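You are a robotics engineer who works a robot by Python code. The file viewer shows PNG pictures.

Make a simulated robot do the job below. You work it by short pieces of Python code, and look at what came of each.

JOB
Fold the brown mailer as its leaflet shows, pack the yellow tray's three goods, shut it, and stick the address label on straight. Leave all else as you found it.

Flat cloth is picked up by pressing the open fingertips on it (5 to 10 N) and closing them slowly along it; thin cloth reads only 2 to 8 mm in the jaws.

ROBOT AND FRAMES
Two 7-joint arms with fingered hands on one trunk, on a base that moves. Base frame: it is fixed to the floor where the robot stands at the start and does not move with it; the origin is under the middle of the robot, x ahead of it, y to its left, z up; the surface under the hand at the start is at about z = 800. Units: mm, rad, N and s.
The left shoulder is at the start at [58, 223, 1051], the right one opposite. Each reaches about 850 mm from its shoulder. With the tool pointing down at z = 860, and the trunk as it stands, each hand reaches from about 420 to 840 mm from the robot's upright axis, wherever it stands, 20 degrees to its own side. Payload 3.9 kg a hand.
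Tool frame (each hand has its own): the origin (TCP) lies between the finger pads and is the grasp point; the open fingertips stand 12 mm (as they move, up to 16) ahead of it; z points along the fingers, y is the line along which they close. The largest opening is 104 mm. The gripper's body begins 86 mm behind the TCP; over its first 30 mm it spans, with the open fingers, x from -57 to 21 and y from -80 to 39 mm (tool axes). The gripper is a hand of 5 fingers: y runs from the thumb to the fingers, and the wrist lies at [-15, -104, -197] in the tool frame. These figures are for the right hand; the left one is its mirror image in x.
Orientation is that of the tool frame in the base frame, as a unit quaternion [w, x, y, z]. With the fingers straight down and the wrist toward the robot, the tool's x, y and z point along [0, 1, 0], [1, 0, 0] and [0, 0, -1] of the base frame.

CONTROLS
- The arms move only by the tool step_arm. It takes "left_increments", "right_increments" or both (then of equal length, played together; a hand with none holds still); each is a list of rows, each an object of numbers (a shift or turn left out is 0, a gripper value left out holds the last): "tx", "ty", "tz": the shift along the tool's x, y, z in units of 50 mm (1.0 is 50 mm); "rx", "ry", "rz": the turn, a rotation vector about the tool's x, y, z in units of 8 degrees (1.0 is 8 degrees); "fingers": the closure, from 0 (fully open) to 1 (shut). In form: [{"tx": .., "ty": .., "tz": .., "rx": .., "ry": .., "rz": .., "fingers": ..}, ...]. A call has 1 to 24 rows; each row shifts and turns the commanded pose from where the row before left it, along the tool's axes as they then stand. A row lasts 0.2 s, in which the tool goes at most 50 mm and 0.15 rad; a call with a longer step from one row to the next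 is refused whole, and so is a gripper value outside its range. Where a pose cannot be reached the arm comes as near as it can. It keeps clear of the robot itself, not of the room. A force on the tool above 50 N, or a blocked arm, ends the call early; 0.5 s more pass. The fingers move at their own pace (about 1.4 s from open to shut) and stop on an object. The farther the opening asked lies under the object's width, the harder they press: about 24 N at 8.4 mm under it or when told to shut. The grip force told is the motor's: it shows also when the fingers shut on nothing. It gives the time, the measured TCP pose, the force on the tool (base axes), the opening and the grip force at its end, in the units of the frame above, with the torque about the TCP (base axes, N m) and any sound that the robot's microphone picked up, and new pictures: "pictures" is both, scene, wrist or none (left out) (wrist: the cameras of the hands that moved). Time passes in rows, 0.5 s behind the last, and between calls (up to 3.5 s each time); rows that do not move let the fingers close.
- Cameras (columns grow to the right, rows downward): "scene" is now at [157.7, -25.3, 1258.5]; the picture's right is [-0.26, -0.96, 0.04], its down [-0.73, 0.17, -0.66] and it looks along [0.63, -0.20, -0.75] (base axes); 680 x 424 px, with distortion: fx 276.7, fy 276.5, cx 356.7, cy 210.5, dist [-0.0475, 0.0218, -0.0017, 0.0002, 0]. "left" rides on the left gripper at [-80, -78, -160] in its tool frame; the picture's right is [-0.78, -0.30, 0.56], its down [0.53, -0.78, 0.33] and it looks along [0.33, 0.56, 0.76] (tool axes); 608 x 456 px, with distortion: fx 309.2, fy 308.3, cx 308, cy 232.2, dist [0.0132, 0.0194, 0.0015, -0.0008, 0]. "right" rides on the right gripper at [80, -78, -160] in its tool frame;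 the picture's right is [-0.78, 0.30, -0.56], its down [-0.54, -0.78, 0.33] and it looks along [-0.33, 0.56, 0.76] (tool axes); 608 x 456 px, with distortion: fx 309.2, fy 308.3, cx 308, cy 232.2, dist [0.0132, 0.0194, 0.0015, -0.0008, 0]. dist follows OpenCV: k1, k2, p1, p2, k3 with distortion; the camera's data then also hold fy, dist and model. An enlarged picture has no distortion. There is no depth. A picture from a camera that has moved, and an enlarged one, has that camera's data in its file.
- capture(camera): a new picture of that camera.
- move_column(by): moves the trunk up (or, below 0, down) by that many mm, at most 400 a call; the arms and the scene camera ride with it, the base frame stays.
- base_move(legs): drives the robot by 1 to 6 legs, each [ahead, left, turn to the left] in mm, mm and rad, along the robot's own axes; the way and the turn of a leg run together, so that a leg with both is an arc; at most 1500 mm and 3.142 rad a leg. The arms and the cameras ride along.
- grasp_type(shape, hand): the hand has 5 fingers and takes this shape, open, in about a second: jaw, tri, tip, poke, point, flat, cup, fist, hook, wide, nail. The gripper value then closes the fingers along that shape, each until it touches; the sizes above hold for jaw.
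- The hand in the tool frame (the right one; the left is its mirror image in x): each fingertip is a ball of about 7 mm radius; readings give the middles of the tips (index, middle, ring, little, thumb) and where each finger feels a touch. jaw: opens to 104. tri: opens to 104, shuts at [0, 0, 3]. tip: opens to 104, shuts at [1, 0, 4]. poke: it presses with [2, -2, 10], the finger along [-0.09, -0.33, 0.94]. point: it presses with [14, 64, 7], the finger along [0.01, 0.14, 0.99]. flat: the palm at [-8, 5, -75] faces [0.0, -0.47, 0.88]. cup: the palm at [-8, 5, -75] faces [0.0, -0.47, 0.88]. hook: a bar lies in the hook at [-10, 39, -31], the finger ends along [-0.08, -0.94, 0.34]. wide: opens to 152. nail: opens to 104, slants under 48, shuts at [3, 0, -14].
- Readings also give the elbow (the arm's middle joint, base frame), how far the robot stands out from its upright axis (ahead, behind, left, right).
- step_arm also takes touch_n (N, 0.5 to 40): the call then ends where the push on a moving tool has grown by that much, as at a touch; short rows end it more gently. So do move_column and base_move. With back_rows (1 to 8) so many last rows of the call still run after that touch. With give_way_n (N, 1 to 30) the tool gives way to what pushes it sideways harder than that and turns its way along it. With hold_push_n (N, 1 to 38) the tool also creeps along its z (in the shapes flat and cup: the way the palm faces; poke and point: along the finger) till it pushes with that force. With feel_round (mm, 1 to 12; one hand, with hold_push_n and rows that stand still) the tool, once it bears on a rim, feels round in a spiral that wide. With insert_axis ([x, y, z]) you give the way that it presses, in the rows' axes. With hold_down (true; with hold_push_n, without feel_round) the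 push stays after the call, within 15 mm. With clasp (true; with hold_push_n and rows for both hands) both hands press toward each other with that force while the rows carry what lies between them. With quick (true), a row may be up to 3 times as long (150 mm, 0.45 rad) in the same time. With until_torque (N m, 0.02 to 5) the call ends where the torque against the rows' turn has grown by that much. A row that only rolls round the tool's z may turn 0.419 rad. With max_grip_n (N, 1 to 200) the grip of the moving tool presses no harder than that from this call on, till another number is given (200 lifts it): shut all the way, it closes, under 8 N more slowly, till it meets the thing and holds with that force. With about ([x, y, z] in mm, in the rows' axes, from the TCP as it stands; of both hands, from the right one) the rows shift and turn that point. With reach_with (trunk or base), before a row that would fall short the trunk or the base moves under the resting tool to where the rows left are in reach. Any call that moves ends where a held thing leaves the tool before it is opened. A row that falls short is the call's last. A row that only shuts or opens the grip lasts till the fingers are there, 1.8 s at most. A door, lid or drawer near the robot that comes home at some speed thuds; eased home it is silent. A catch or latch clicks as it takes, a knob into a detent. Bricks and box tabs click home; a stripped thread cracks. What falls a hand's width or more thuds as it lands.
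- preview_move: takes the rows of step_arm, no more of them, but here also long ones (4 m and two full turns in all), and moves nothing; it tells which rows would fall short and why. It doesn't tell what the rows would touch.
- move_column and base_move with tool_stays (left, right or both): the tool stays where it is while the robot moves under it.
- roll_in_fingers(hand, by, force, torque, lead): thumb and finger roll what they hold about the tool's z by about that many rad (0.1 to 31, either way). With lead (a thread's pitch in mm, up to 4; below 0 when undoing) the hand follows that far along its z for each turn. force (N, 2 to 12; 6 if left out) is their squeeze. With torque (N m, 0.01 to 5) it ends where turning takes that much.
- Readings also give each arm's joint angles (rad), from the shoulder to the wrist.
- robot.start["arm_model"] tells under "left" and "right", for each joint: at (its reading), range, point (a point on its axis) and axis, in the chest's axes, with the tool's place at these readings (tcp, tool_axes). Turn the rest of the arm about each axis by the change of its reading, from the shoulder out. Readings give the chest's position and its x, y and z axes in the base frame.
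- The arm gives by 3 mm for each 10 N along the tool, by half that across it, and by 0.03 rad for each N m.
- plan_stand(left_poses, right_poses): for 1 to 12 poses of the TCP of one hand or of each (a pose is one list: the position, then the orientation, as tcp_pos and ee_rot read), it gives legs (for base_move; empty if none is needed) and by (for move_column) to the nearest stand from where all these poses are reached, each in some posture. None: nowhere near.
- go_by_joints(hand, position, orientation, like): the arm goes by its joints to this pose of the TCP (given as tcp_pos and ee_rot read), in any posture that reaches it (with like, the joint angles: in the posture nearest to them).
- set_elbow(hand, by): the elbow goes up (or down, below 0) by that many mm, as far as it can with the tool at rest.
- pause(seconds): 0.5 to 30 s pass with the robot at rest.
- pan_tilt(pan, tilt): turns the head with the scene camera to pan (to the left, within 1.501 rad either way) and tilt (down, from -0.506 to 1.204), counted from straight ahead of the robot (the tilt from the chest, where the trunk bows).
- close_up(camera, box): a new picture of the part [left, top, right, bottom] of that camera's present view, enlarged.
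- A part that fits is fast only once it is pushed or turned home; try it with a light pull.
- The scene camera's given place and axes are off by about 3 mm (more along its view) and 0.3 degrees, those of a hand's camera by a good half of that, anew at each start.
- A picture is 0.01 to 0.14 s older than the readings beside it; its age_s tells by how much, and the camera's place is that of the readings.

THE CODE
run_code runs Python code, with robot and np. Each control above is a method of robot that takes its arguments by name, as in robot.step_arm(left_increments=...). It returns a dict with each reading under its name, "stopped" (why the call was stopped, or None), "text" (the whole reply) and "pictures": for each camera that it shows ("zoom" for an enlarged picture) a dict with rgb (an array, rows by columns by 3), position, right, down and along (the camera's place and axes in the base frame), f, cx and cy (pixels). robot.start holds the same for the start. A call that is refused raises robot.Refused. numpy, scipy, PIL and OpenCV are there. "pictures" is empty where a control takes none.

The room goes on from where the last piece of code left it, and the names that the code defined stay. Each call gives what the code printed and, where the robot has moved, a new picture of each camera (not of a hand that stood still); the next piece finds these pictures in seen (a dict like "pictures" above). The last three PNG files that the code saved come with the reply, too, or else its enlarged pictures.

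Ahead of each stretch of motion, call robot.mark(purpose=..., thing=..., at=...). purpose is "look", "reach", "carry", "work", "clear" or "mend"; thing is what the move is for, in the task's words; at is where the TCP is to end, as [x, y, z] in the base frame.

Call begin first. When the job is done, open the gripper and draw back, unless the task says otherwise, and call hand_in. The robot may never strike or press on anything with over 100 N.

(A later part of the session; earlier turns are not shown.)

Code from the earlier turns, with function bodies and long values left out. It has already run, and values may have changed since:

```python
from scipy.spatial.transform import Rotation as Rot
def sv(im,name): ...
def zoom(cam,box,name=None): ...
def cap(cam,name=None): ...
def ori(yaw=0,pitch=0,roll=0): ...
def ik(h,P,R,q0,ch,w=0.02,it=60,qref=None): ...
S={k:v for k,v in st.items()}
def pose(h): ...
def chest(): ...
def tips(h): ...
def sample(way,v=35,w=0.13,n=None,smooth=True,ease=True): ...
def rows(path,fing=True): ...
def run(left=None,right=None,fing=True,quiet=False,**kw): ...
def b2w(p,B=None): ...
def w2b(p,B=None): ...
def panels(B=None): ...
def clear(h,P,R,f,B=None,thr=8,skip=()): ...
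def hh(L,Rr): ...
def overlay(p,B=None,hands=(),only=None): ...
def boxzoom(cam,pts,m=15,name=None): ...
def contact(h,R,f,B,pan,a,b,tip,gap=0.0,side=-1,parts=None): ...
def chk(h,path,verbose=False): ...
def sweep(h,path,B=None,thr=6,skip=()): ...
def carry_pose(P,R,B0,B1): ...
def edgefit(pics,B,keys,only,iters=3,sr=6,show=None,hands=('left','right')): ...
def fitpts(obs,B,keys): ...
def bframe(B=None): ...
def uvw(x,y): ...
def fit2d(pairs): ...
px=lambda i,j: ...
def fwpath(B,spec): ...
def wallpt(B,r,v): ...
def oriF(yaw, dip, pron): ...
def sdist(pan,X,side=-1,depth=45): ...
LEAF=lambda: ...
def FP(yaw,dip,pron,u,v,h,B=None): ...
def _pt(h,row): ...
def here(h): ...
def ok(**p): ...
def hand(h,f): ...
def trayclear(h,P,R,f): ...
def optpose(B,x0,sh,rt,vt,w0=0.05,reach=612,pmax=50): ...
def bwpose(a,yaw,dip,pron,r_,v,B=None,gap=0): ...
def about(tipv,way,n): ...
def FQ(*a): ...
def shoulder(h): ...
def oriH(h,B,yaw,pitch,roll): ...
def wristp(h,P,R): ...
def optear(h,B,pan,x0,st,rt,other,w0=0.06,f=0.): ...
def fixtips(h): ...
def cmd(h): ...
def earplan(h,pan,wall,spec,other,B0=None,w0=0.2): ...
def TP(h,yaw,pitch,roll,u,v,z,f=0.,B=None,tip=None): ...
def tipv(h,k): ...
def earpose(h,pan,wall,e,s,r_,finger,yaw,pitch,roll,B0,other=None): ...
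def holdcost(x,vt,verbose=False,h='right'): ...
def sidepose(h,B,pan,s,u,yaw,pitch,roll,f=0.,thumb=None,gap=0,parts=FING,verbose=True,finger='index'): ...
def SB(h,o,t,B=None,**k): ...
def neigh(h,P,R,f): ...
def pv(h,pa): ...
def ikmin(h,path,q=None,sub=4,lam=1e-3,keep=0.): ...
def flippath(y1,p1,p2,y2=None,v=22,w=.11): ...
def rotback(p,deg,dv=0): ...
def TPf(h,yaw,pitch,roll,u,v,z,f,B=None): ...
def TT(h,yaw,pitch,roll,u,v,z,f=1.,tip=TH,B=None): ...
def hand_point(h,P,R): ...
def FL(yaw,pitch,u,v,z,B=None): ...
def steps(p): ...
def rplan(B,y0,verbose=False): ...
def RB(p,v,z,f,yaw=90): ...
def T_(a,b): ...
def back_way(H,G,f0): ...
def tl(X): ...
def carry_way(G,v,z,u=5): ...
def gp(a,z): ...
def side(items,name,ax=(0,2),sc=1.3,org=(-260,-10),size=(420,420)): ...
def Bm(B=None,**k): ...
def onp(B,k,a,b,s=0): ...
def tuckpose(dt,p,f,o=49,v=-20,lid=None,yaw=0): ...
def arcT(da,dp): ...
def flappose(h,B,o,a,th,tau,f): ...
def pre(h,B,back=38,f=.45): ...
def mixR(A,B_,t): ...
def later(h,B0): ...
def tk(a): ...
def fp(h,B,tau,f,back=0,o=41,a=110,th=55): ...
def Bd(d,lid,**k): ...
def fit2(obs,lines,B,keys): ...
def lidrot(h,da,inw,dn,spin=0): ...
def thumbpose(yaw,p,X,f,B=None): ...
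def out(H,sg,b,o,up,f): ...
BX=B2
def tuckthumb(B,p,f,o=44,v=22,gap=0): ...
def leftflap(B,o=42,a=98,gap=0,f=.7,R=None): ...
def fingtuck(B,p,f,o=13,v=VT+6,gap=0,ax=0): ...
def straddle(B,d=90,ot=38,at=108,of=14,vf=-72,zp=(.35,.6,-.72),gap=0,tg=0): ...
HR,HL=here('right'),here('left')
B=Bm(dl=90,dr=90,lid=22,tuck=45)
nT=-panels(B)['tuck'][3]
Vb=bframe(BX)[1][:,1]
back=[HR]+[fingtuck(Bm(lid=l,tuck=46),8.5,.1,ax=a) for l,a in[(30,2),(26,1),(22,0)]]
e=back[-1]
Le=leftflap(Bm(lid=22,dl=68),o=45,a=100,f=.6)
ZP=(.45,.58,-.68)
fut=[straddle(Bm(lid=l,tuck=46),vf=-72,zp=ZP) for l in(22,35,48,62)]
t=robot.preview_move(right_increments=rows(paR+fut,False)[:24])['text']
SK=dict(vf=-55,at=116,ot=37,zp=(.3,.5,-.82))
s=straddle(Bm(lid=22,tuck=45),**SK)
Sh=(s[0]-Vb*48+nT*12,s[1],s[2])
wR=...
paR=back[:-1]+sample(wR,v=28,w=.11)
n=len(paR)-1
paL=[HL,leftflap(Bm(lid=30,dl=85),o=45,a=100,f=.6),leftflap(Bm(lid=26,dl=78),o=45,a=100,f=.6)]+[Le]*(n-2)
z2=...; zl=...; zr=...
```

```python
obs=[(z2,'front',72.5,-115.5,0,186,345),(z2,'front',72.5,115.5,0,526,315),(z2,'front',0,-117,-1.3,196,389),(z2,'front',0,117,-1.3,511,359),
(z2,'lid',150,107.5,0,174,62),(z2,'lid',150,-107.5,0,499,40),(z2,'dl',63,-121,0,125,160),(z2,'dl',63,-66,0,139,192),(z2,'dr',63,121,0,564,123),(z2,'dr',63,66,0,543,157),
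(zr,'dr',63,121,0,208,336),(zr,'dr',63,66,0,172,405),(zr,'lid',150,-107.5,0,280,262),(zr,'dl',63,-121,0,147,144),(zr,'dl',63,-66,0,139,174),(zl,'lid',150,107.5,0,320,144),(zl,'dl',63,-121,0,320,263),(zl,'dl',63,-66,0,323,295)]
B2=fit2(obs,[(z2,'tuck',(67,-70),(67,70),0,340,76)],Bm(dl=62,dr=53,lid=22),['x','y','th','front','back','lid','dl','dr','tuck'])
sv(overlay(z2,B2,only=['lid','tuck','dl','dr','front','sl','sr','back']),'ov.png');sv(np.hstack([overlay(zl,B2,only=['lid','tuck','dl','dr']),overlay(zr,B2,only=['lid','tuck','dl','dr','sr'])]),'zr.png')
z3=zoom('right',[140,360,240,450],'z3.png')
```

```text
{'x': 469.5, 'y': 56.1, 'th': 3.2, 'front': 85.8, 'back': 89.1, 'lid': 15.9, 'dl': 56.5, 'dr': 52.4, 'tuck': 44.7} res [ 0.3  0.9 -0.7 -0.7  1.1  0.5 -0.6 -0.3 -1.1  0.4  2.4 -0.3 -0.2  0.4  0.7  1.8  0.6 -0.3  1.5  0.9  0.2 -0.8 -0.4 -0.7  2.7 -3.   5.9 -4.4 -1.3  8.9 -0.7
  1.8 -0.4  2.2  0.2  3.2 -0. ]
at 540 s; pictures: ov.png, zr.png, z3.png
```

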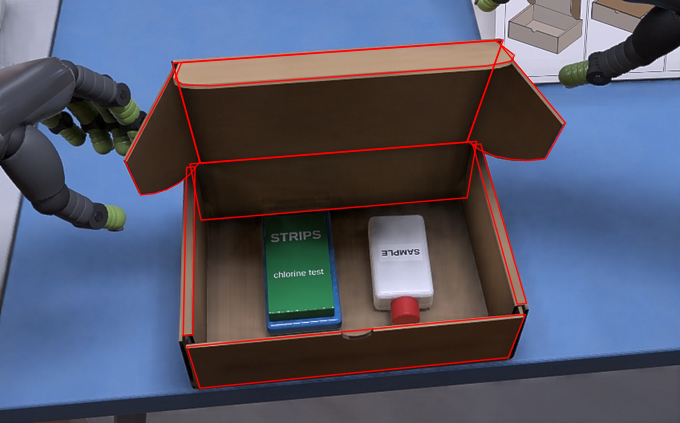

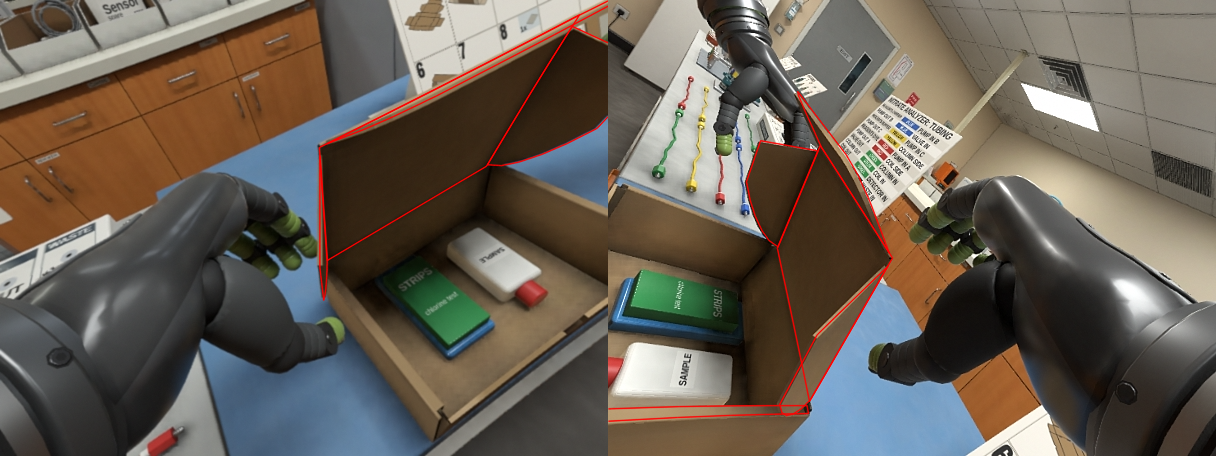

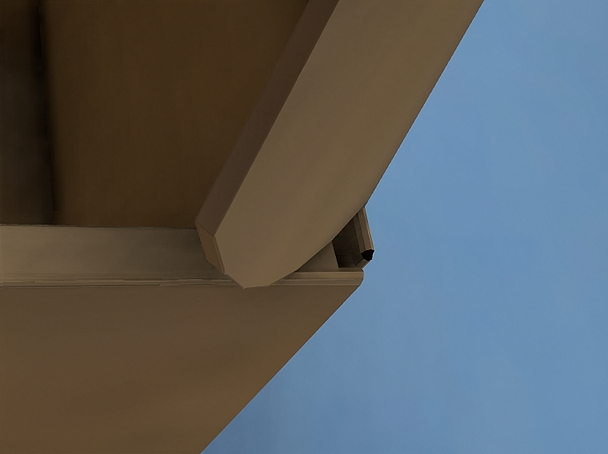

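```python
BX=B2;Vb=bframe(BX)[1][:,1]
def strad2(B,d,up):
    s=straddle(B,**SK);T=lambda d:onp(Bm(B,dr=d),'dr',SK['ot'],SK['at'],-8.3)
    return (s[0]+T(d)-T(90)+panels(B)['lid'][1]*up,s[1],s[2])
HR,HL=here('right'),here('left')
seq=[(40,12),(50,9),(59,8),(68,7),(77,6),(85,4),(91,1),(95,-3)]
paR=[HR]+[strad2(BX,d,up) for d,up in seq]
paL=[HL]+[leftflap(Bm(dl=d),o=44,a=102,f=.6,gap=g) for d,g in[(56,1),(57,0),(62,0),(69,-.5),(77,-1),(84,-1.5),(89,-1.5),(91,-1.5)]]
print([np.linalg.norm(a[0]-b[0]).round() for a,b in zip(paR,paR[1:])],[np.linalg.norm(a[0]-b[0]).round() for a,b in zip(paL,paL[1:])])
for p,(d,_) in zip(paR[1:],seq): print(d,clear('right',*p,Bm(dr=max(d,52)),6))
if ok(left=paL,right=paR):
    robot.mark(purpose='work',thing="mailer's dust flaps",at=paR[-1][0].round().tolist())
    r=run(left=paL,right=paR)
zr=cap('right');zl=cap('left');z2=zoom('scene',[270,170,440,305])
B=Bm(dl=91,dr=93);sv(overlay(z2,B,only=['lid','tuck','dl','dr','front','sl','sr','back']),'ov.png');sv(np.hstack([overlay(zl,B,only=['lid','tuck','dl','dr']),overlay(zr,B,only=['lid','tuck','dl','dr'])]),'zr.png')
```

```text
[np.float64(21.0), np.float64(7.0), np.float64(6.0), np.float64(6.0), np.float64(6.0), np.float64(6.0), np.float64(5.0), np.float64(5.0)] [np.float64(9.0), np.float64(2.0), np.float64(4.0), np.float64(6.0), np.float64(7.0), np.float64(6.0), np.float64(4.0), np.float64(2.0)]
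40 {}
50 {'dr': (1.9, 'thumb')}
59 {'dr': (0.7, 'thumb')}
68 {'dr': (0.7, 'thumb')}
77 {'dr': (0.7, 'thumb')}
85 {'tuck': (3.6, 'index'), 'dr': (0.8, 'thumb')}
91 {'tuck': (0.8, 'index'), 'dr': (0.8, 'thumb')}
95 {'lid': (5.5, 'index'), 'tuck': (-2.4, 'index'), 'dr': (0.8, 'thumb')}
t 541.9 stopped: None
left [446.1 181.  955.7] F [-0.5, 2.3, 0.1] M [0.02, 0.02, 0.03] w 40.1 q [0.96, 1.0, -1.14, 2.22, 0.7, -0.85, 1.24]
right [ 497.   -27.2 1004.7] F [0.3, -2.1, 0.8] M [-0.09, -0.02, 0.01] w 69.8 q [0.8, 0.93, -0.82, 1.81, 2.13, -0.61, -1.06]
  | left_touch: [[-8.9, 29.0, 12.3], -, -, -, -]
  | right_touch: [-, -, -, -, [1.2, -38.8, 6.0]]
  | left joints allow a turn about the tool's z of: [0.524, -1.92]
  | right joints allow a turn about the tool's z of: [0.349, -2.618]
at 542 s; pictures: scene, right, left, ov.png, zr.png
```

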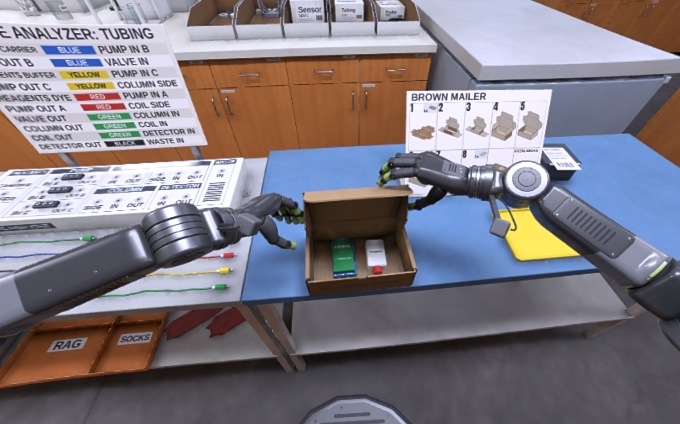

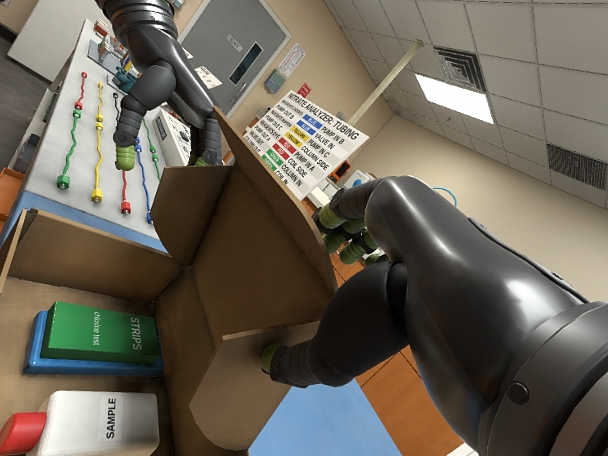

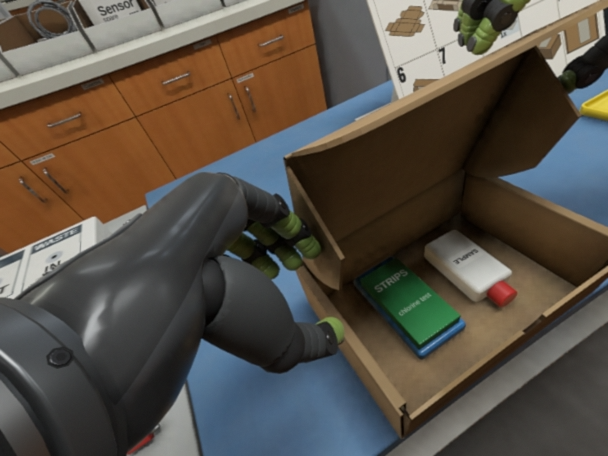

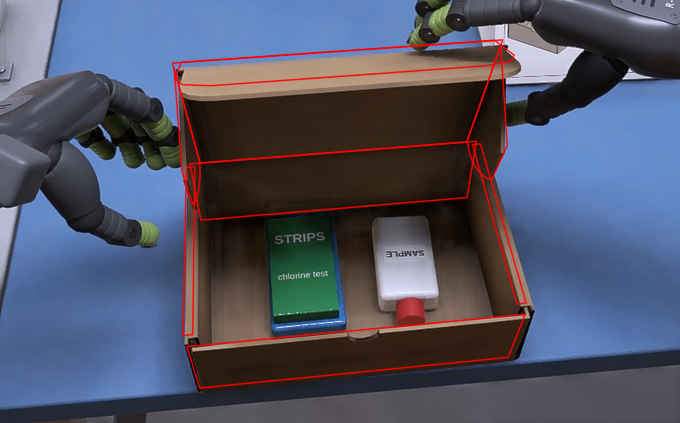

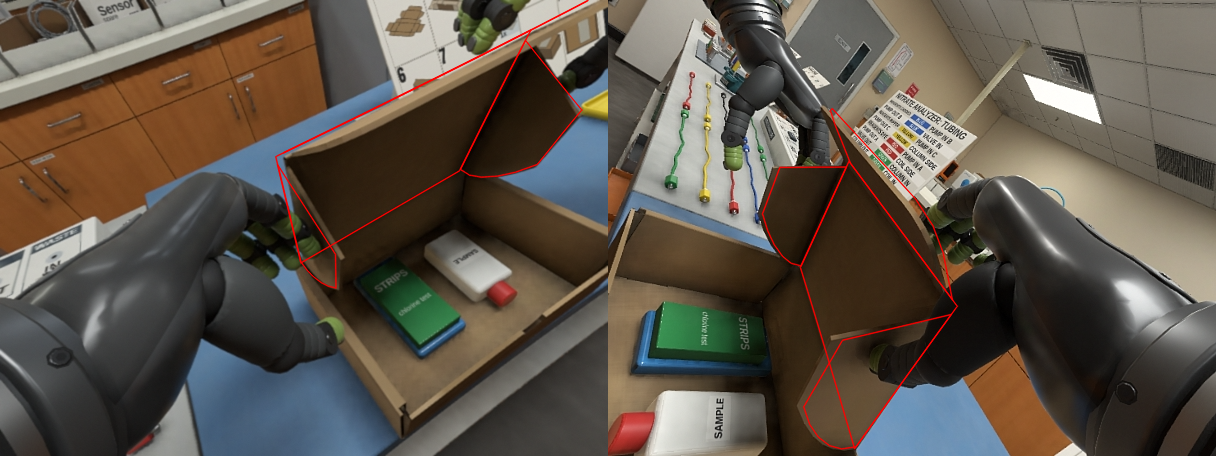

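```python
obs=[(z2,'front',72.5,-115.5,0,190,347),(z2,'front',72.5,115.5,0,532,316),(z2,'front',0,-117,-1.3,200,391),(z2,'front',0,117,-1.3,517,360),
(z2,'lid',150,107.5,0,178,71),(zl,'lid',150,107.5,0,286,156),(zl,'dl',63,-121,0,342,258),(zl,'dl',63,-66,0,341,288),(zl,'dr',63,121,0,579,116),(zl,'dr',63,66,0,535,168),
(zr,'dr',63,121,0,222,337),(zr,'dr',63,66,0,190,407),(zr,'dl',63,-121,0,159,167),(zr,'dl',63,-66,0,152,214)]
B2=fit2(obs,[(z2,'tuck',(67,-70),(67,70),0,340,90)],Bm(dl=90,dr=90,lid=19),['x','y','th','lid','dl','dr','tuck'])
sv(overlay(z2,B2,only=['lid','tuck','dl','dr','front','sl','sr','back']),'ov.png');sv(np.hstack([overlay(zl,B2,only=['lid','tuck','dl','dr']),overlay(zr,B2,only=['lid','tuck','dl','dr','sr'])]),'zr.png')
def rel_(B,h,k):
    O,ea,eb,n,_=panels(B)[k];T=tips(h);return np.stack([(T-O)@ea,(T-O)@eb,(T-O)@n],1).round(1).tolist()
print(rel_(B2,'right','tuck'),rel_(B2,'right','dr')[4],rel_(B2,'left','dl')[0],S['right_fingertips'])
```

```text
{'x': 468.4, 'y': 52.2, 'th': 3.3, 'lid': 17.9, 'dl': 89.5, 'dr': 99.5, 'tuck': 45.3} res [ 1.5  0.4 -0.9 -1.   2.  -0.1 -1.2 -0.6  0.  -0.4 -0.3  2.1  0.7  1.3 -0.2  2.1  2.1  0.5  0.3  0.7  0.6  0.3 -0.7 -2.   6.   0.7 -2.1  1.   0. ]
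[[6.6, -47.2, -9.1], [-5.2, -54.0, -18.2], [-15.4, -62.8, -27.6], [-19.7, -77.8, -39.6], [-2.1, -110.0, 49.2]] [32.3, 113.5, -8.0] [41.0, -101.8, -8.6] [[5.4, 41.9, 4.4], [-10.9, 43.1, 3.4], [-27.0, 43.2, -0.1], [-42.4, 41.3, -12.2], [-0.6, -44.0, 2.6]]
at 542 s; pictures: ov.png, zr.png
```

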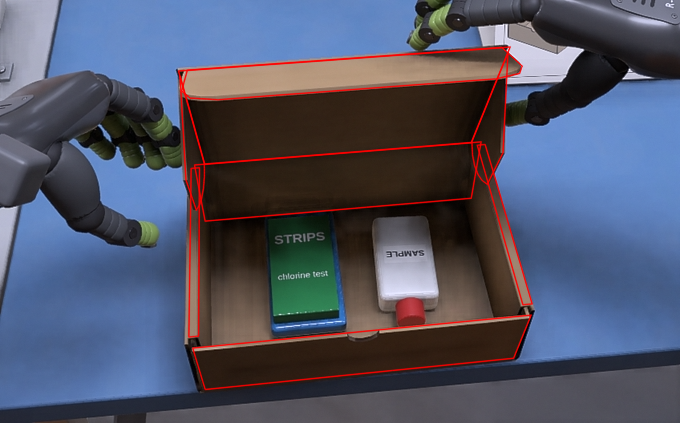

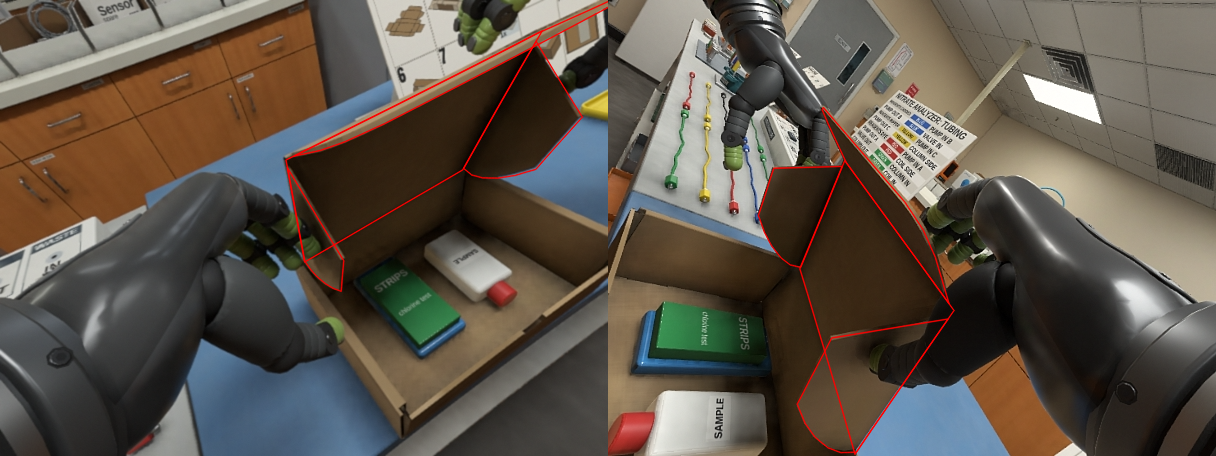

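```python
BX=B2;Vb=bframe(BX)[1][:,1]
HR,HL=here('right'),here('left')
SK2=dict(SK);SK2['of']=12
def strad3(l,ax):
    B=Bm(lid=l,tuck=46.5);s=straddle(B,**SK2);return (s[0]+Vb*3-panels(B)['lid'][1]*ax,s[1],HR[2])
ls=[20,23,27,31,35,39,43,47,51,55,58]
paR=[HR]+[strad3(l,a) for l,a in zip(ls,[-.5,0,1,1.5,2,2,2,2,2,2,2])]
paL=[HL]+[leftflap(Bm(lid=l,dl=92),o=np.interp(l,[18,58],[42,36]),a=np.interp(l,[18,58],[102,108]),f=.6,gap=-1.5) for l in ls]
print([np.linalg.norm(a[0]-b[0]).round() for a,b in zip(paR,paR[1:])],paR[1][0]-paR[0][0],paL[1][0]-paL[0][0])
Be=Bm(lid=58,dl=92,dr=96,tuck=47);print(clear('left',*paL[-1],Be,10),clear('right',*paR[-1],Be,10))
if ok(left=paL,right=paR):
    robot.mark(purpose='work',thing="mailer's lid",at=paR[-1][0].round().tolist())
    r=run(left=paL,right=paR,touch_n=7)
zr=cap('right');zl=cap('left');z2=zoom('scene',[270,170,440,305])
B=Be;sv(overlay(z2,B,only=['lid','tuck','dl','dr','front','sl','sr','back']),'ov.png');sv(np.hstack([overlay(zl,B,only=['lid','tuck','dl','dr']),overlay(zr,B,only=['lid','tuck','dl','dr'])]),'zr.png')
```

```text
[np.float64(11.0), np.float64(7.0), np.float64(10.0), np.float64(10.0), np.float64(10.0), np.float64(10.0), np.float64(10.0), np.float64(10.0), np.float64(10.0), np.float64(10.0), np.float64(7.0)] [-9.6 -4.4 -1.4] [-5.3 -4.6 -4.2]
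{'lid': (8.8, 'index'), 'dl': (-2.4, 'index')} {'lid': (1.8, 'middle'), 'tuck': (-1.0, 'index'), 'dr': (1.8, 'thumb')}
t 546.6 stopped: None
left [402.  173.8 897.6] F [0.0, 2.5, -0.5] M [0.03, 0.0, 0.03] w 40.7 q [0.77, 1.02, -1.19, 2.29, 0.4, -0.8, 1.37]
right [424.6 -34.6 938.2] F [-1.3, -2.9, 3.8] M [0.05, 0.02, 0.03] w 69.1 q [0.56, 0.85, -0.66, 1.68, 2.35, -1.06, -1.74]
  | left_touch: [[-10.3, 30.0, 11.2], -, -, -, -]
  | right_touch: [[6.8, 39.4, 8.3], -, -, -, [-0.1, -37.2, 7.7]]
  | left joints allow a turn about the tool's z of: [0.524, -1.92]
  | right joints allow a turn about the tool's z of: [1.571, -2.094]
at 547 s; pictures: scene, right, left, ov.png, zr.png
```

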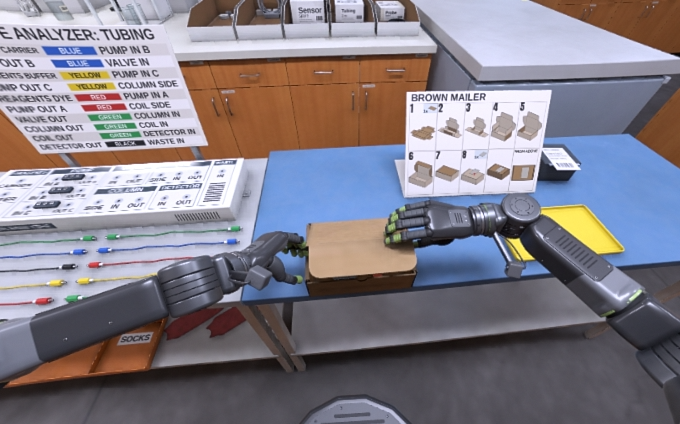

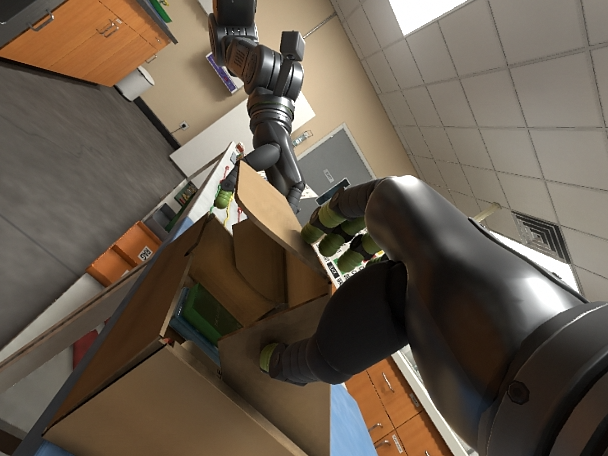

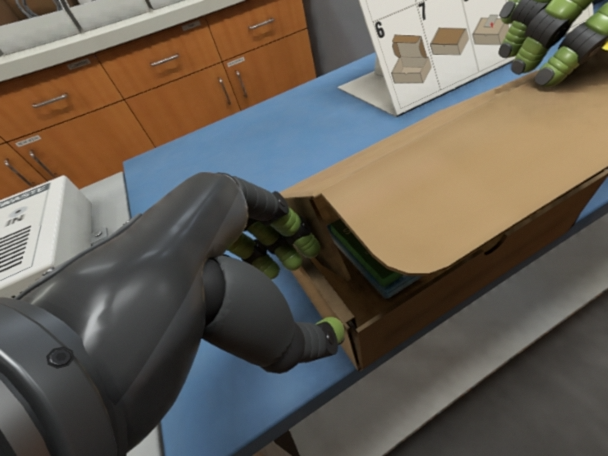

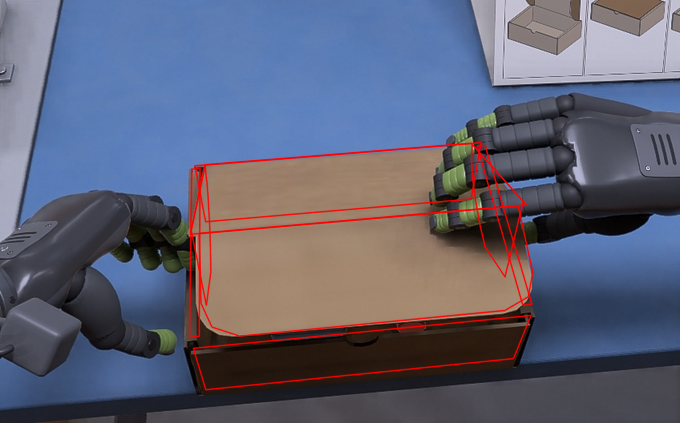

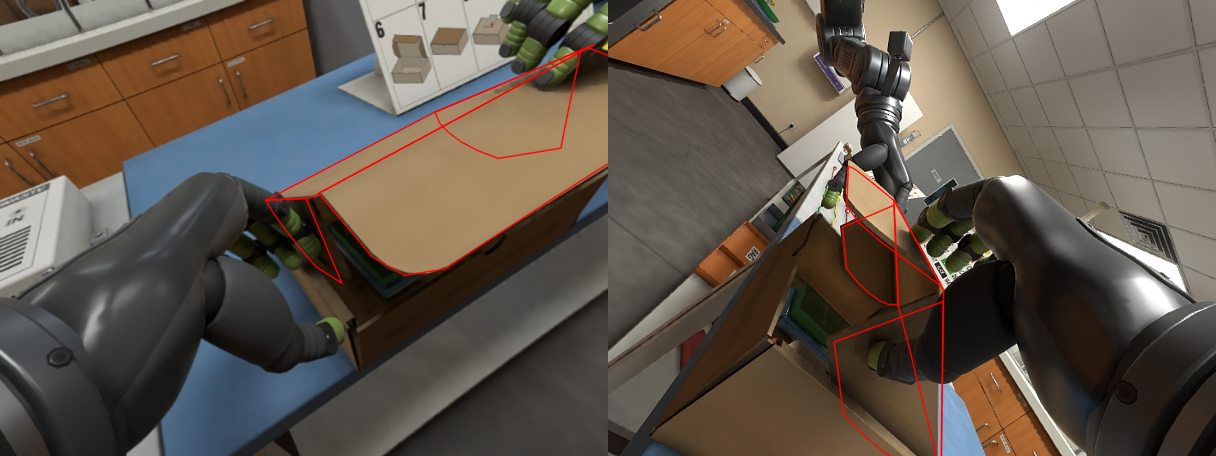

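```python
z2=zoom('scene',[290,200,430,305],'zs.png');zl=zoom('left',[260,160,540,380],'zl.png')
```

```text
at 547 s; pictures: zs.png, zl.png
```

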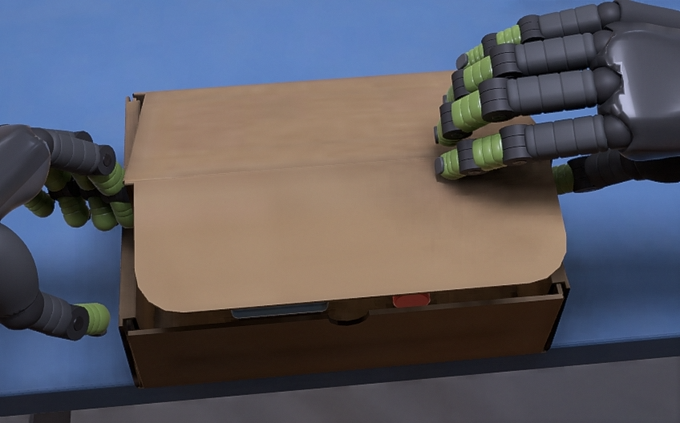

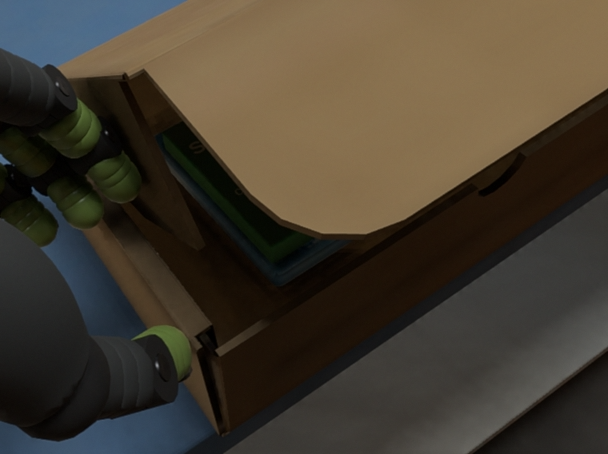

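```python
obs=[(z2,'front',72.5,-115.5,0,129,332),(z2,'front',72.5,115.5,0,563,295),(z2,'front',0,-117,-1.3,141,387),(z2,'front',0,117,-1.3,546,351),
(z2,'lid',150,107.5,0,125,183),(z2,'back',73,115.5,0,133,96),(zl,'lid',150,107.5,0,126,75),(zl,'front',72.5,-115.5,0,218,351),(zl,'dl',63,-121,0,202,249)]
B2=fit2(obs,[(z2,'tuck',(67,-70),(67,70),-1.3,340,299),(zl,'tuck',(67,-70),(67,70),-1.3,510,155)],Be,['x','y','th','front','back','lid','dl','tuck'])
sv(overlay(z2,B2,only=['lid','tuck','dl','front','sl','sr','back']),'ov.png');sv(overlay(zl,B2,only=['lid','tuck','dl','front']),'zl.png')
BX=B2;print(rel_(B2,'right','tuck')[:2],w2b(panels(BX)['lid'][0]),w2b(panels(BX)['tuck'][0]),w2b(onp(BX,'front',72.5,0,1.3)))
for l in(BX['lid'],BX['lid']+4,BX['lid']+8,BX['lid']+12):
    print(round(l),[w2b(onp(Bm(lid=l,tuck=t),'tuck',67,0,-1.3))[[0,2]].round().tolist() for t in(85,90,95,100,105)])
```

```text
{'x': 464.3, 'y': 51.8, 'th': 2.7, 'front': 85.8, 'back': 89.7, 'lid': 56.6, 'dl': 96.5, 'tuck': 45.0} res [ 0.1  0.   1.6 -0.7  1.   0.2  0.2 -0.3  0.2 -0.3  0.9  0.3 -1.2  0.6 -2.2  1.9  0.2  0.2  0.1 -0.1]
[[7.6, -51.3, -5.4], [-9.0, -53.8, -6.3]] [76.9  0.  74. ] [-47.8   0.  157.3] [-80.6   0.   73.4]
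57 [[-91.0, 106.0], [-86.0, 102.0], [-81.0, 99.0], [-76.0, 96.0], [-71.0, 94.0]]
61 [[-93.0, 94.0], [-88.0, 91.0], [-83.0, 88.0], [-77.0, 86.0], [-72.0, 84.0]]
65 [[-94.0, 82.0], [-88.0, 79.0], [-83.0, 77.0], [-78.0, 75.0], [-72.0, 74.0]]
69 [[-94.0, 70.0], [-88.0, 68.0], [-83.0, 66.0], [-77.0, 64.0], [-72.0, 63.0]]
at 547 s; pictures: ov.png, zl.png
```

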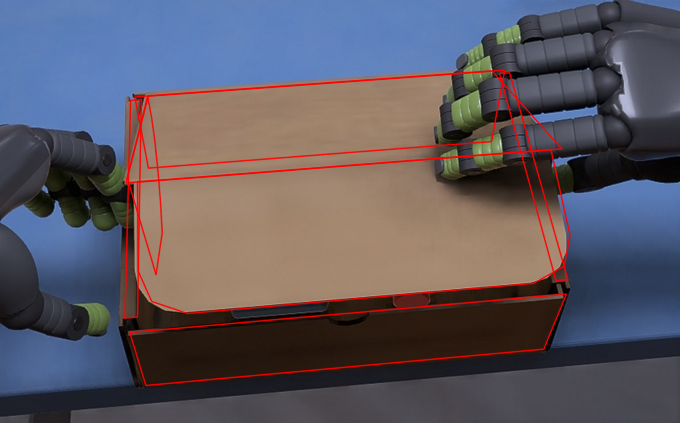

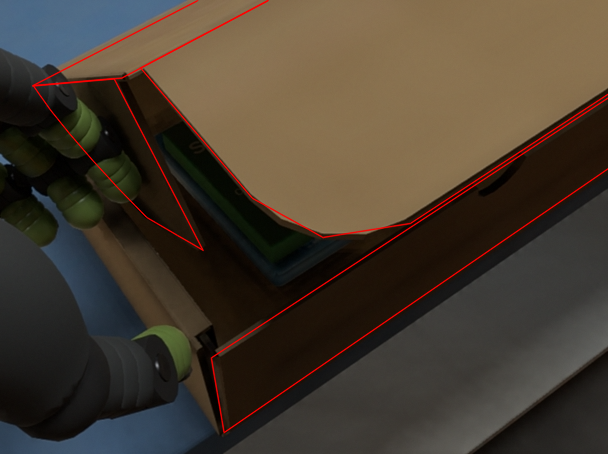

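```python
BX['dr']=94
HR,HL=here('right'),here('left');Ub,Vb,_=bframe(BX)[1].T
FC=.6
def corner(B,a=128,v=4,f=FC,up=0,pitch=None,press=0):
    F=onp(B,'lid',a,v-6,-8.3+press-up);L=15+104*(1-f)
    if pitch is None:
        os_=np.linspace(15,67,200);T=np.array([onp(B,'tuck',o,v-6,-8.3) for o in os_]);i=np.abs(np.linalg.norm(T-F,axis=1)-L).argmin();d=w2b(F,B)-w2b(T[i],B);pitch=np.degrees(np.arctan2(d[2],d[0]));corner.o=os_[i]
    corner.p=pitch;R=ori(B['th'],pitch,0)
    return (F-R@(tipv('left','index')-[0,52*f,0]),R,f)
for t in(45,60,75,90,104):
    B=Bm(tuck=t);c=corner(B);print(t,round(corner.p),round(corner.o),clear('left',*c,B,6),hh(c,HR),ik('left',c[0],c[1],S['left_joint angles'],chest())[0].round(1))
for l in(62,68,73):
    B=Bm(tuck=104,lid=l);c=corner(B);print(l,round(corner.p),round(corner.o),clear('left',*c,B,8),ik('left',c[0],c[1],S['left_joint angles'],chest())[0].round(1))
c60=corner(Bm(tuck=63));p60=corner.p
wL=[HL,(HL[0]+Vb*12+[0,0,3],HL[1],.6),(HL[0]+Vb*26+[3,0,45],HL[1],.6),(b2w([-50,105,195]),mixR(HL[1],c60[1],.55),.6),(c60[0]+Vb*28+[0,0,46],mixR(HL[1],c60[1],.95),FC),(c60[0]+[0,0,20],c60[1],FC)]
paL=sample(wL,v=28)+[(c60[0]+[0,0,z_],c60[1],FC) for z_ in(11,4,-.5)]
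It=HR[0]+HR[1]@(tipv('right','index')-[0,52*HR[2],0])
def rotabout(H,X,ax,deg): Ra=Rot.from_rotvec(ax*np.radians(deg)).as_matrix();return (X+Ra@(H[0]-X),Ra@H[1],H[2])
paR=[HR,rotabout(HR,It,Ub,-4),rotabout(HR,It,Ub,-8)]+[rotabout(HR,It,Ub,-11)]*(len(paL)-3)
print(clear('right',*paR[-1],Bm(dr=89),20));sweep('left',paL[2:-3],Bm(dl=89),10);print(min(hh(a,b) for a,b in zip(paL,paR)),len(paL),ok(left=paL,right=paR))
```

```text
45 -7 32 {'lid': (-0.6, 'middle'), 'tuck': (1.2, 'thumb')} (35, 'index', 'ring') [ 1.7  0.2 -1.8  1.9  1.1 -1.5  1.8]
60 2 34 {'lid': (-0.5, 'middle'), 'tuck': (1.2, 'thumb')} (35, 'index', 'ring') [ 1.7  0.2 -1.8  2.   0.9 -1.5  1.9]
75 12 36 {'lid': (-0.4, 'middle'), 'tuck': (1.1, 'thumb')} (35, 'index', 'ring') [ 1.7  0.2 -1.9  2.1  0.7 -1.7  2. ]
90 24 40 {'lid': (-0.2, 'middle'), 'tuck': (1.1, 'thumb')} (34, 'index', 'middle') [ 0.3 -0.1 -0.9  2.1 -0.7 -1.7  0.7]
104 36 44 {'lid': (-0.0, 'middle'), 'tuck': (1.1, 'thumb')} (34, 'index', 'middle') [ 0.2 -0.  -1.   2.1 -0.9 -1.5  0.8]
62 42 44 {'lid': (-0.0, 'middle'), 'tuck': (1.1, 'thumb')} [ 0.2  0.1 -1.1  2.1 -1.  -1.4  1. ]
68 48 44 {'front': (7.7, 'thumb'), 'lid': (-0.0, 'middle'), 'tuck': (1.1, 'thumb')} [ 0.2  0.1 -1.1  2.  -1.1 -1.3  1.1]
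73 53 44 {'front': (-6.1, 'thumb'), 'lid': (-0.0, 'middle'), 'tuck': (1.1, 'thumb')} [ 0.2  0.1 -1.2  2.  -1.3 -1.3  1.3]
{'lid': (-0.1, 'index'), 'tuck': (-3.9, 'index'), 'dr': (7.0, 'thumb')}
left near {'tuck': (9.3, 'thumb', 8)}
(32, 'index', 'ring') 14 True
at 547 s; pictures: scene
```

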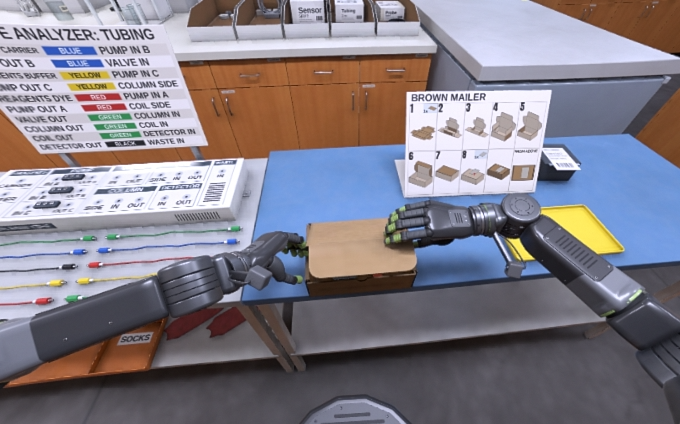

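```python
c60=corner(Bm(tuck=69),v=0)
wL=[HL,(HL[0]+Vb*12+[0,0,3],HL[1],.6),(HL[0]+Vb*26+[3,0,45],HL[1],.6),(b2w([-50,105,197]),mixR(HL[1],c60[1],.55),.6),(c60[0]+Vb*28+[0,0,48],mixR(HL[1],c60[1],.95),FC),(c60[0]+[0,0,22],c60[1],FC)]
paL=sample(wL,v=28)+[(c60[0]+[0,0,z_],c60[1],FC) for z_ in(12,5,0)]
paR=[HR,rotabout(HR,It,Ub,-4),rotabout(HR,It,Ub,-8)]+[rotabout(HR,It,Ub,-11)]*(len(paL)-3)
if ok(left=paL,right=paR):
    robot.mark(purpose='reach',thing="mailer's tuck flap",at=c60[0].round().tolist())
    r=run(left=paL,right=paR)
zr=cap('right');zl=cap('left');z2=zoom('scene',[290,200,430,305])
B=Bm(tuck=69,dl=89,dr=89);sv(overlay(z2,B,only=['lid','tuck','front','sl','sr','back']),'ov.png');sv(np.hstack([overlay(zl,B,only=['lid','tuck','front']),overlay(zr,B,only=['lid','tuck','dl','dr','front'])]),'zr.png')
```

```text
t 550.8 stopped: None
left [410.1  48.7 951.6] F [-0.9, 0.8, 0.8] M [-0.01, 0.07, -0.02] w 41.0 q [1.44, 0.22, -1.61, 2.07, 0.64, -1.81, 1.8]
right [426.3 -38.5 944. ] F [0.6, 0.0, -0.1] M [-0.02, -0.03, -0.01] w 70.0 q [0.68, 0.91, -0.74, 1.77, 2.17, -1.02, -1.55]
  | left_touch: [-, -, -, -, [-1.8, -31.0, 12.1]]
  | left joints allow a turn about the tool's z of: [4.538, -1.222]
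  | right joints allow a turn about the tool's z of: [0.698, -2.269]
at 551 s; pictures: scene, right, left, ov.png, zr.png
```

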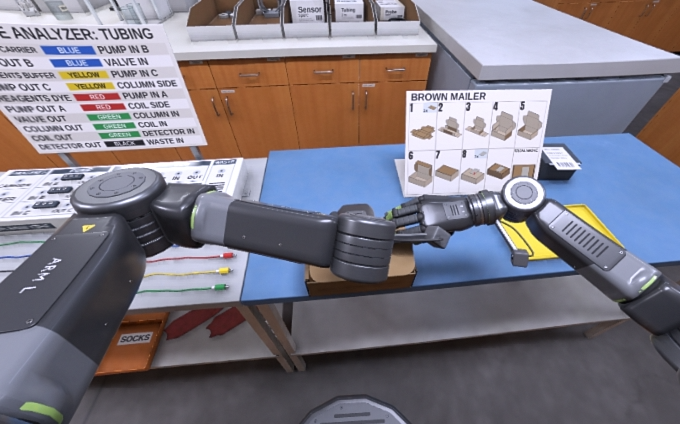

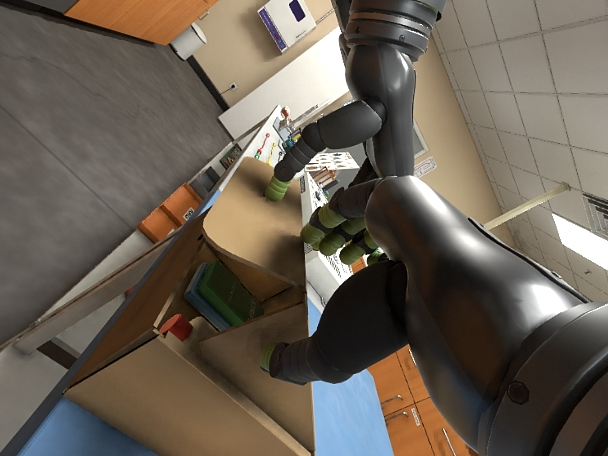

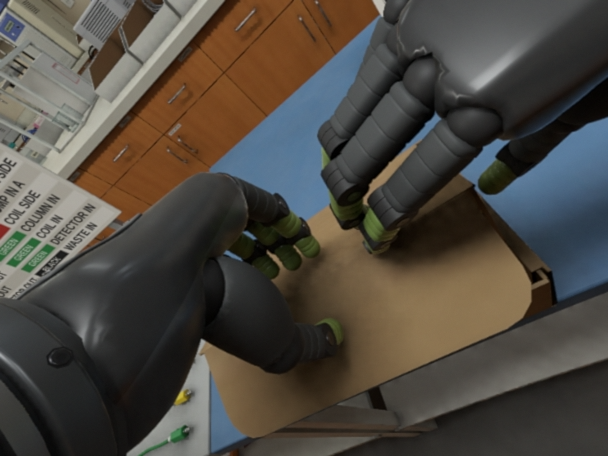

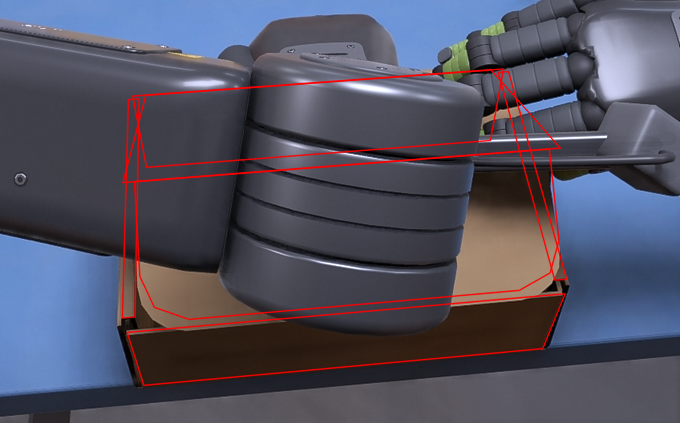

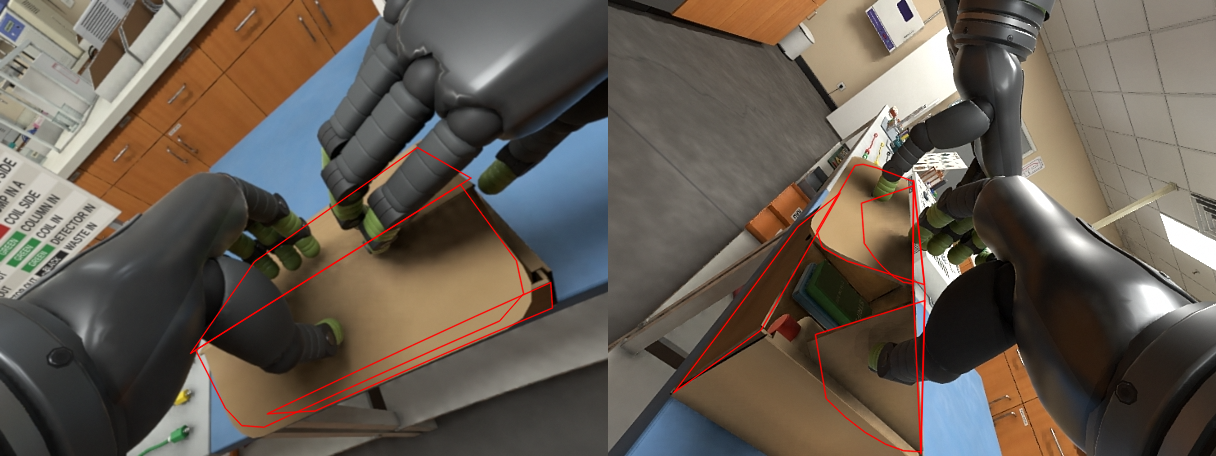

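```python
z3=zoom('right',[150,140,350,380],'z3.png');z4=zoom('left',[400,140,580,340],'zl.png')
HR=here('right');Rb=TPf('right',88,6,4,88,-2,56,.3)
wR=[HR,(HR[0]+[6,-6,14],HR[1],HR[2]),(b2w([35,-112,160]),mixR(HR[1],Rb[1],.3),.32),(b2w([105,-85,125]),mixR(HR[1],Rb[1],.85),.3),(Rb[0]+Ub*14+[0,-4,28],Rb[1],.3),(Rb[0]+Ub*5+[0,0,4],Rb[1],.3),Rb]
paR=sample(wR,v=30);B=Bm(lid=61,tuck=57,dl=89,dr=89);sweep('right',paR[1:],B,10);print(len(paR),min(hh(here('left'),p) for p in paR),clear('right',*Rb,B,8),ok(right=paR))
```

```text
right near {'back': (2.8, 'index', 9), 'lid': (2.9, 'index', 9), 'dr': (9.4, 'thumb', 9)}
11 (29, 'index', 'ring') {'back': (2.8, 'index'), 'lid': (2.9, 'index')} True
at 551 s; pictures: scene, z3.png, zl.png
```

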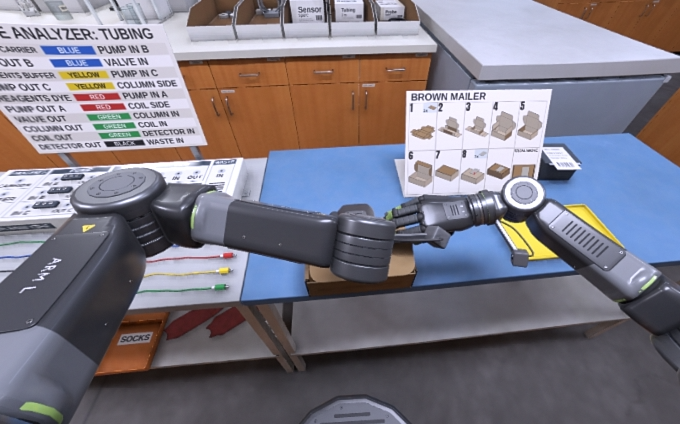

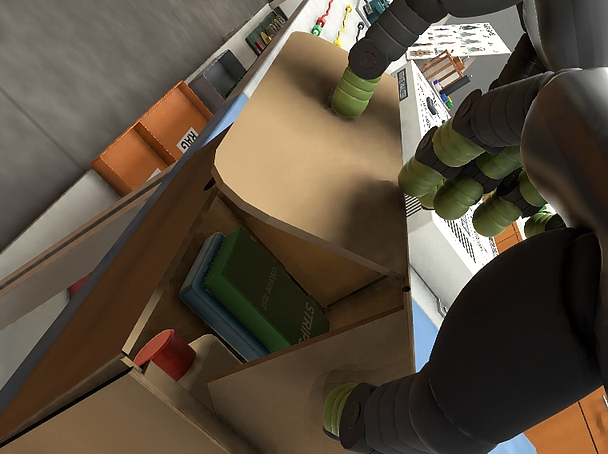

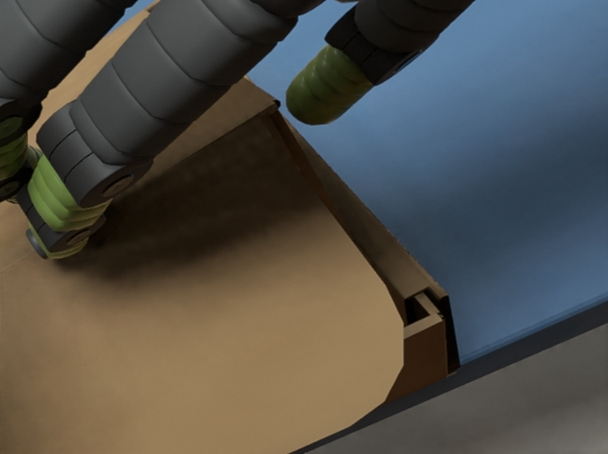

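```python
obs=[(z3,'lid',150,-107.5,0,407,290),(z3,'dr',63,121,0,209,379),(z3,'front',72.5,115.5,0,124,354),(z4,'lid',150,-107.5,0,277,103),(z4,'front',72.5,115.5,0,442,319),(z2,'front',72.5,-115.5,0,129,332),(z2,'front',72.5,115.5,0,563,295)]
B2=fit2(obs,[(z3,'tuck',(0,-102),(45,-102),0,300,243),(z4,'tuck',(67,-70),(67,70),-1.3,310,446)],B,['x','y','th','lid','dr','tuck'])
print(rel_(B2,'left','tuck')[4],rel_(B2,'left','lid')[:3])
BX=B2
Rb=TPf('right',88,6,3.5,86,-2,56,.3);Ub,Vb,_=bframe(BX)[1].T
wR=[HR,(HR[0]+[6,-6,14],HR[1],HR[2]),(b2w([35,-112,160]),mixR(HR[1],Rb[1],.3),.32),(b2w([105,-85,125]),mixR(HR[1],Rb[1],.85),.3),(Rb[0]+Ub*14+[0,-4,28],Rb[1],.3),(Rb[0]+Ub*6+[0,0,4],Rb[1],.3),Rb]
paR=sample(wR,v=30)
if ok(right=paR):
    robot.mark(purpose='reach',thing="mailer's back wall (to steady it)",at=Rb[0].round().tolist())
    r=run(right=paR)
print(w2b(tips('right')))
zr=cap('right');zl=cap('left');sv(np.hstack([overlay(zl,BX,only=['lid','tuck','front']),overlay(zr,BX,only=['lid','tuck','sr','back'])]),'zr.png')
```

```text
{'x': 464.6, 'y': 52.2, 'th': 2.8, 'lid': 58.9, 'dr': 87.5, 'tuck': 66.4} res [ 0.7 -1.2 -0.4 -0.1 -0.5  1.6  0.8  0.8  0.1  0.2 -1.4 -0.1  0.6 -1.4  0.4  0.4]
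[31.0, 0.2, -11.9] [[127.6, -7.1, -12.5], [129.1, 9.7, -11.4], [130.6, 27.8, -15.5]]
t 553.5 stopped: None
left [410.3  48.7 951.4] F [-1.4, -2.3, 0.8] M [0.0, 0.05, 0.01] w 41.3 q [1.44, 0.22, -1.61, 2.08, 0.63, -1.82, 1.8]
right [557.   11.2 854.6] F [2.0, -0.8, 0.8] M [0.04, 0.04, -0.06] w 73.2 q [1.16, 0.37, -1.13, 0.95, 1.8, -1.26, -1.19]
  | left_touch: [-, -, -, -, [0.2, -30.4, 11.6]]
  | right_touch: [[13.7, 46.7, -12.4], -, -, -, -]
  | right joints allow a turn about the tool's z of: [3.491, -0.524]
[[ 85.6  -1.1  55.3]
 [102.3  -2.7  53.4]
 [118.5  -2.5  57.2]
 [134.4  -3.1  69.1]
 [ 89.1 -88.9  46.6]]
at 554 s; pictures: scene, right, zr.png
```

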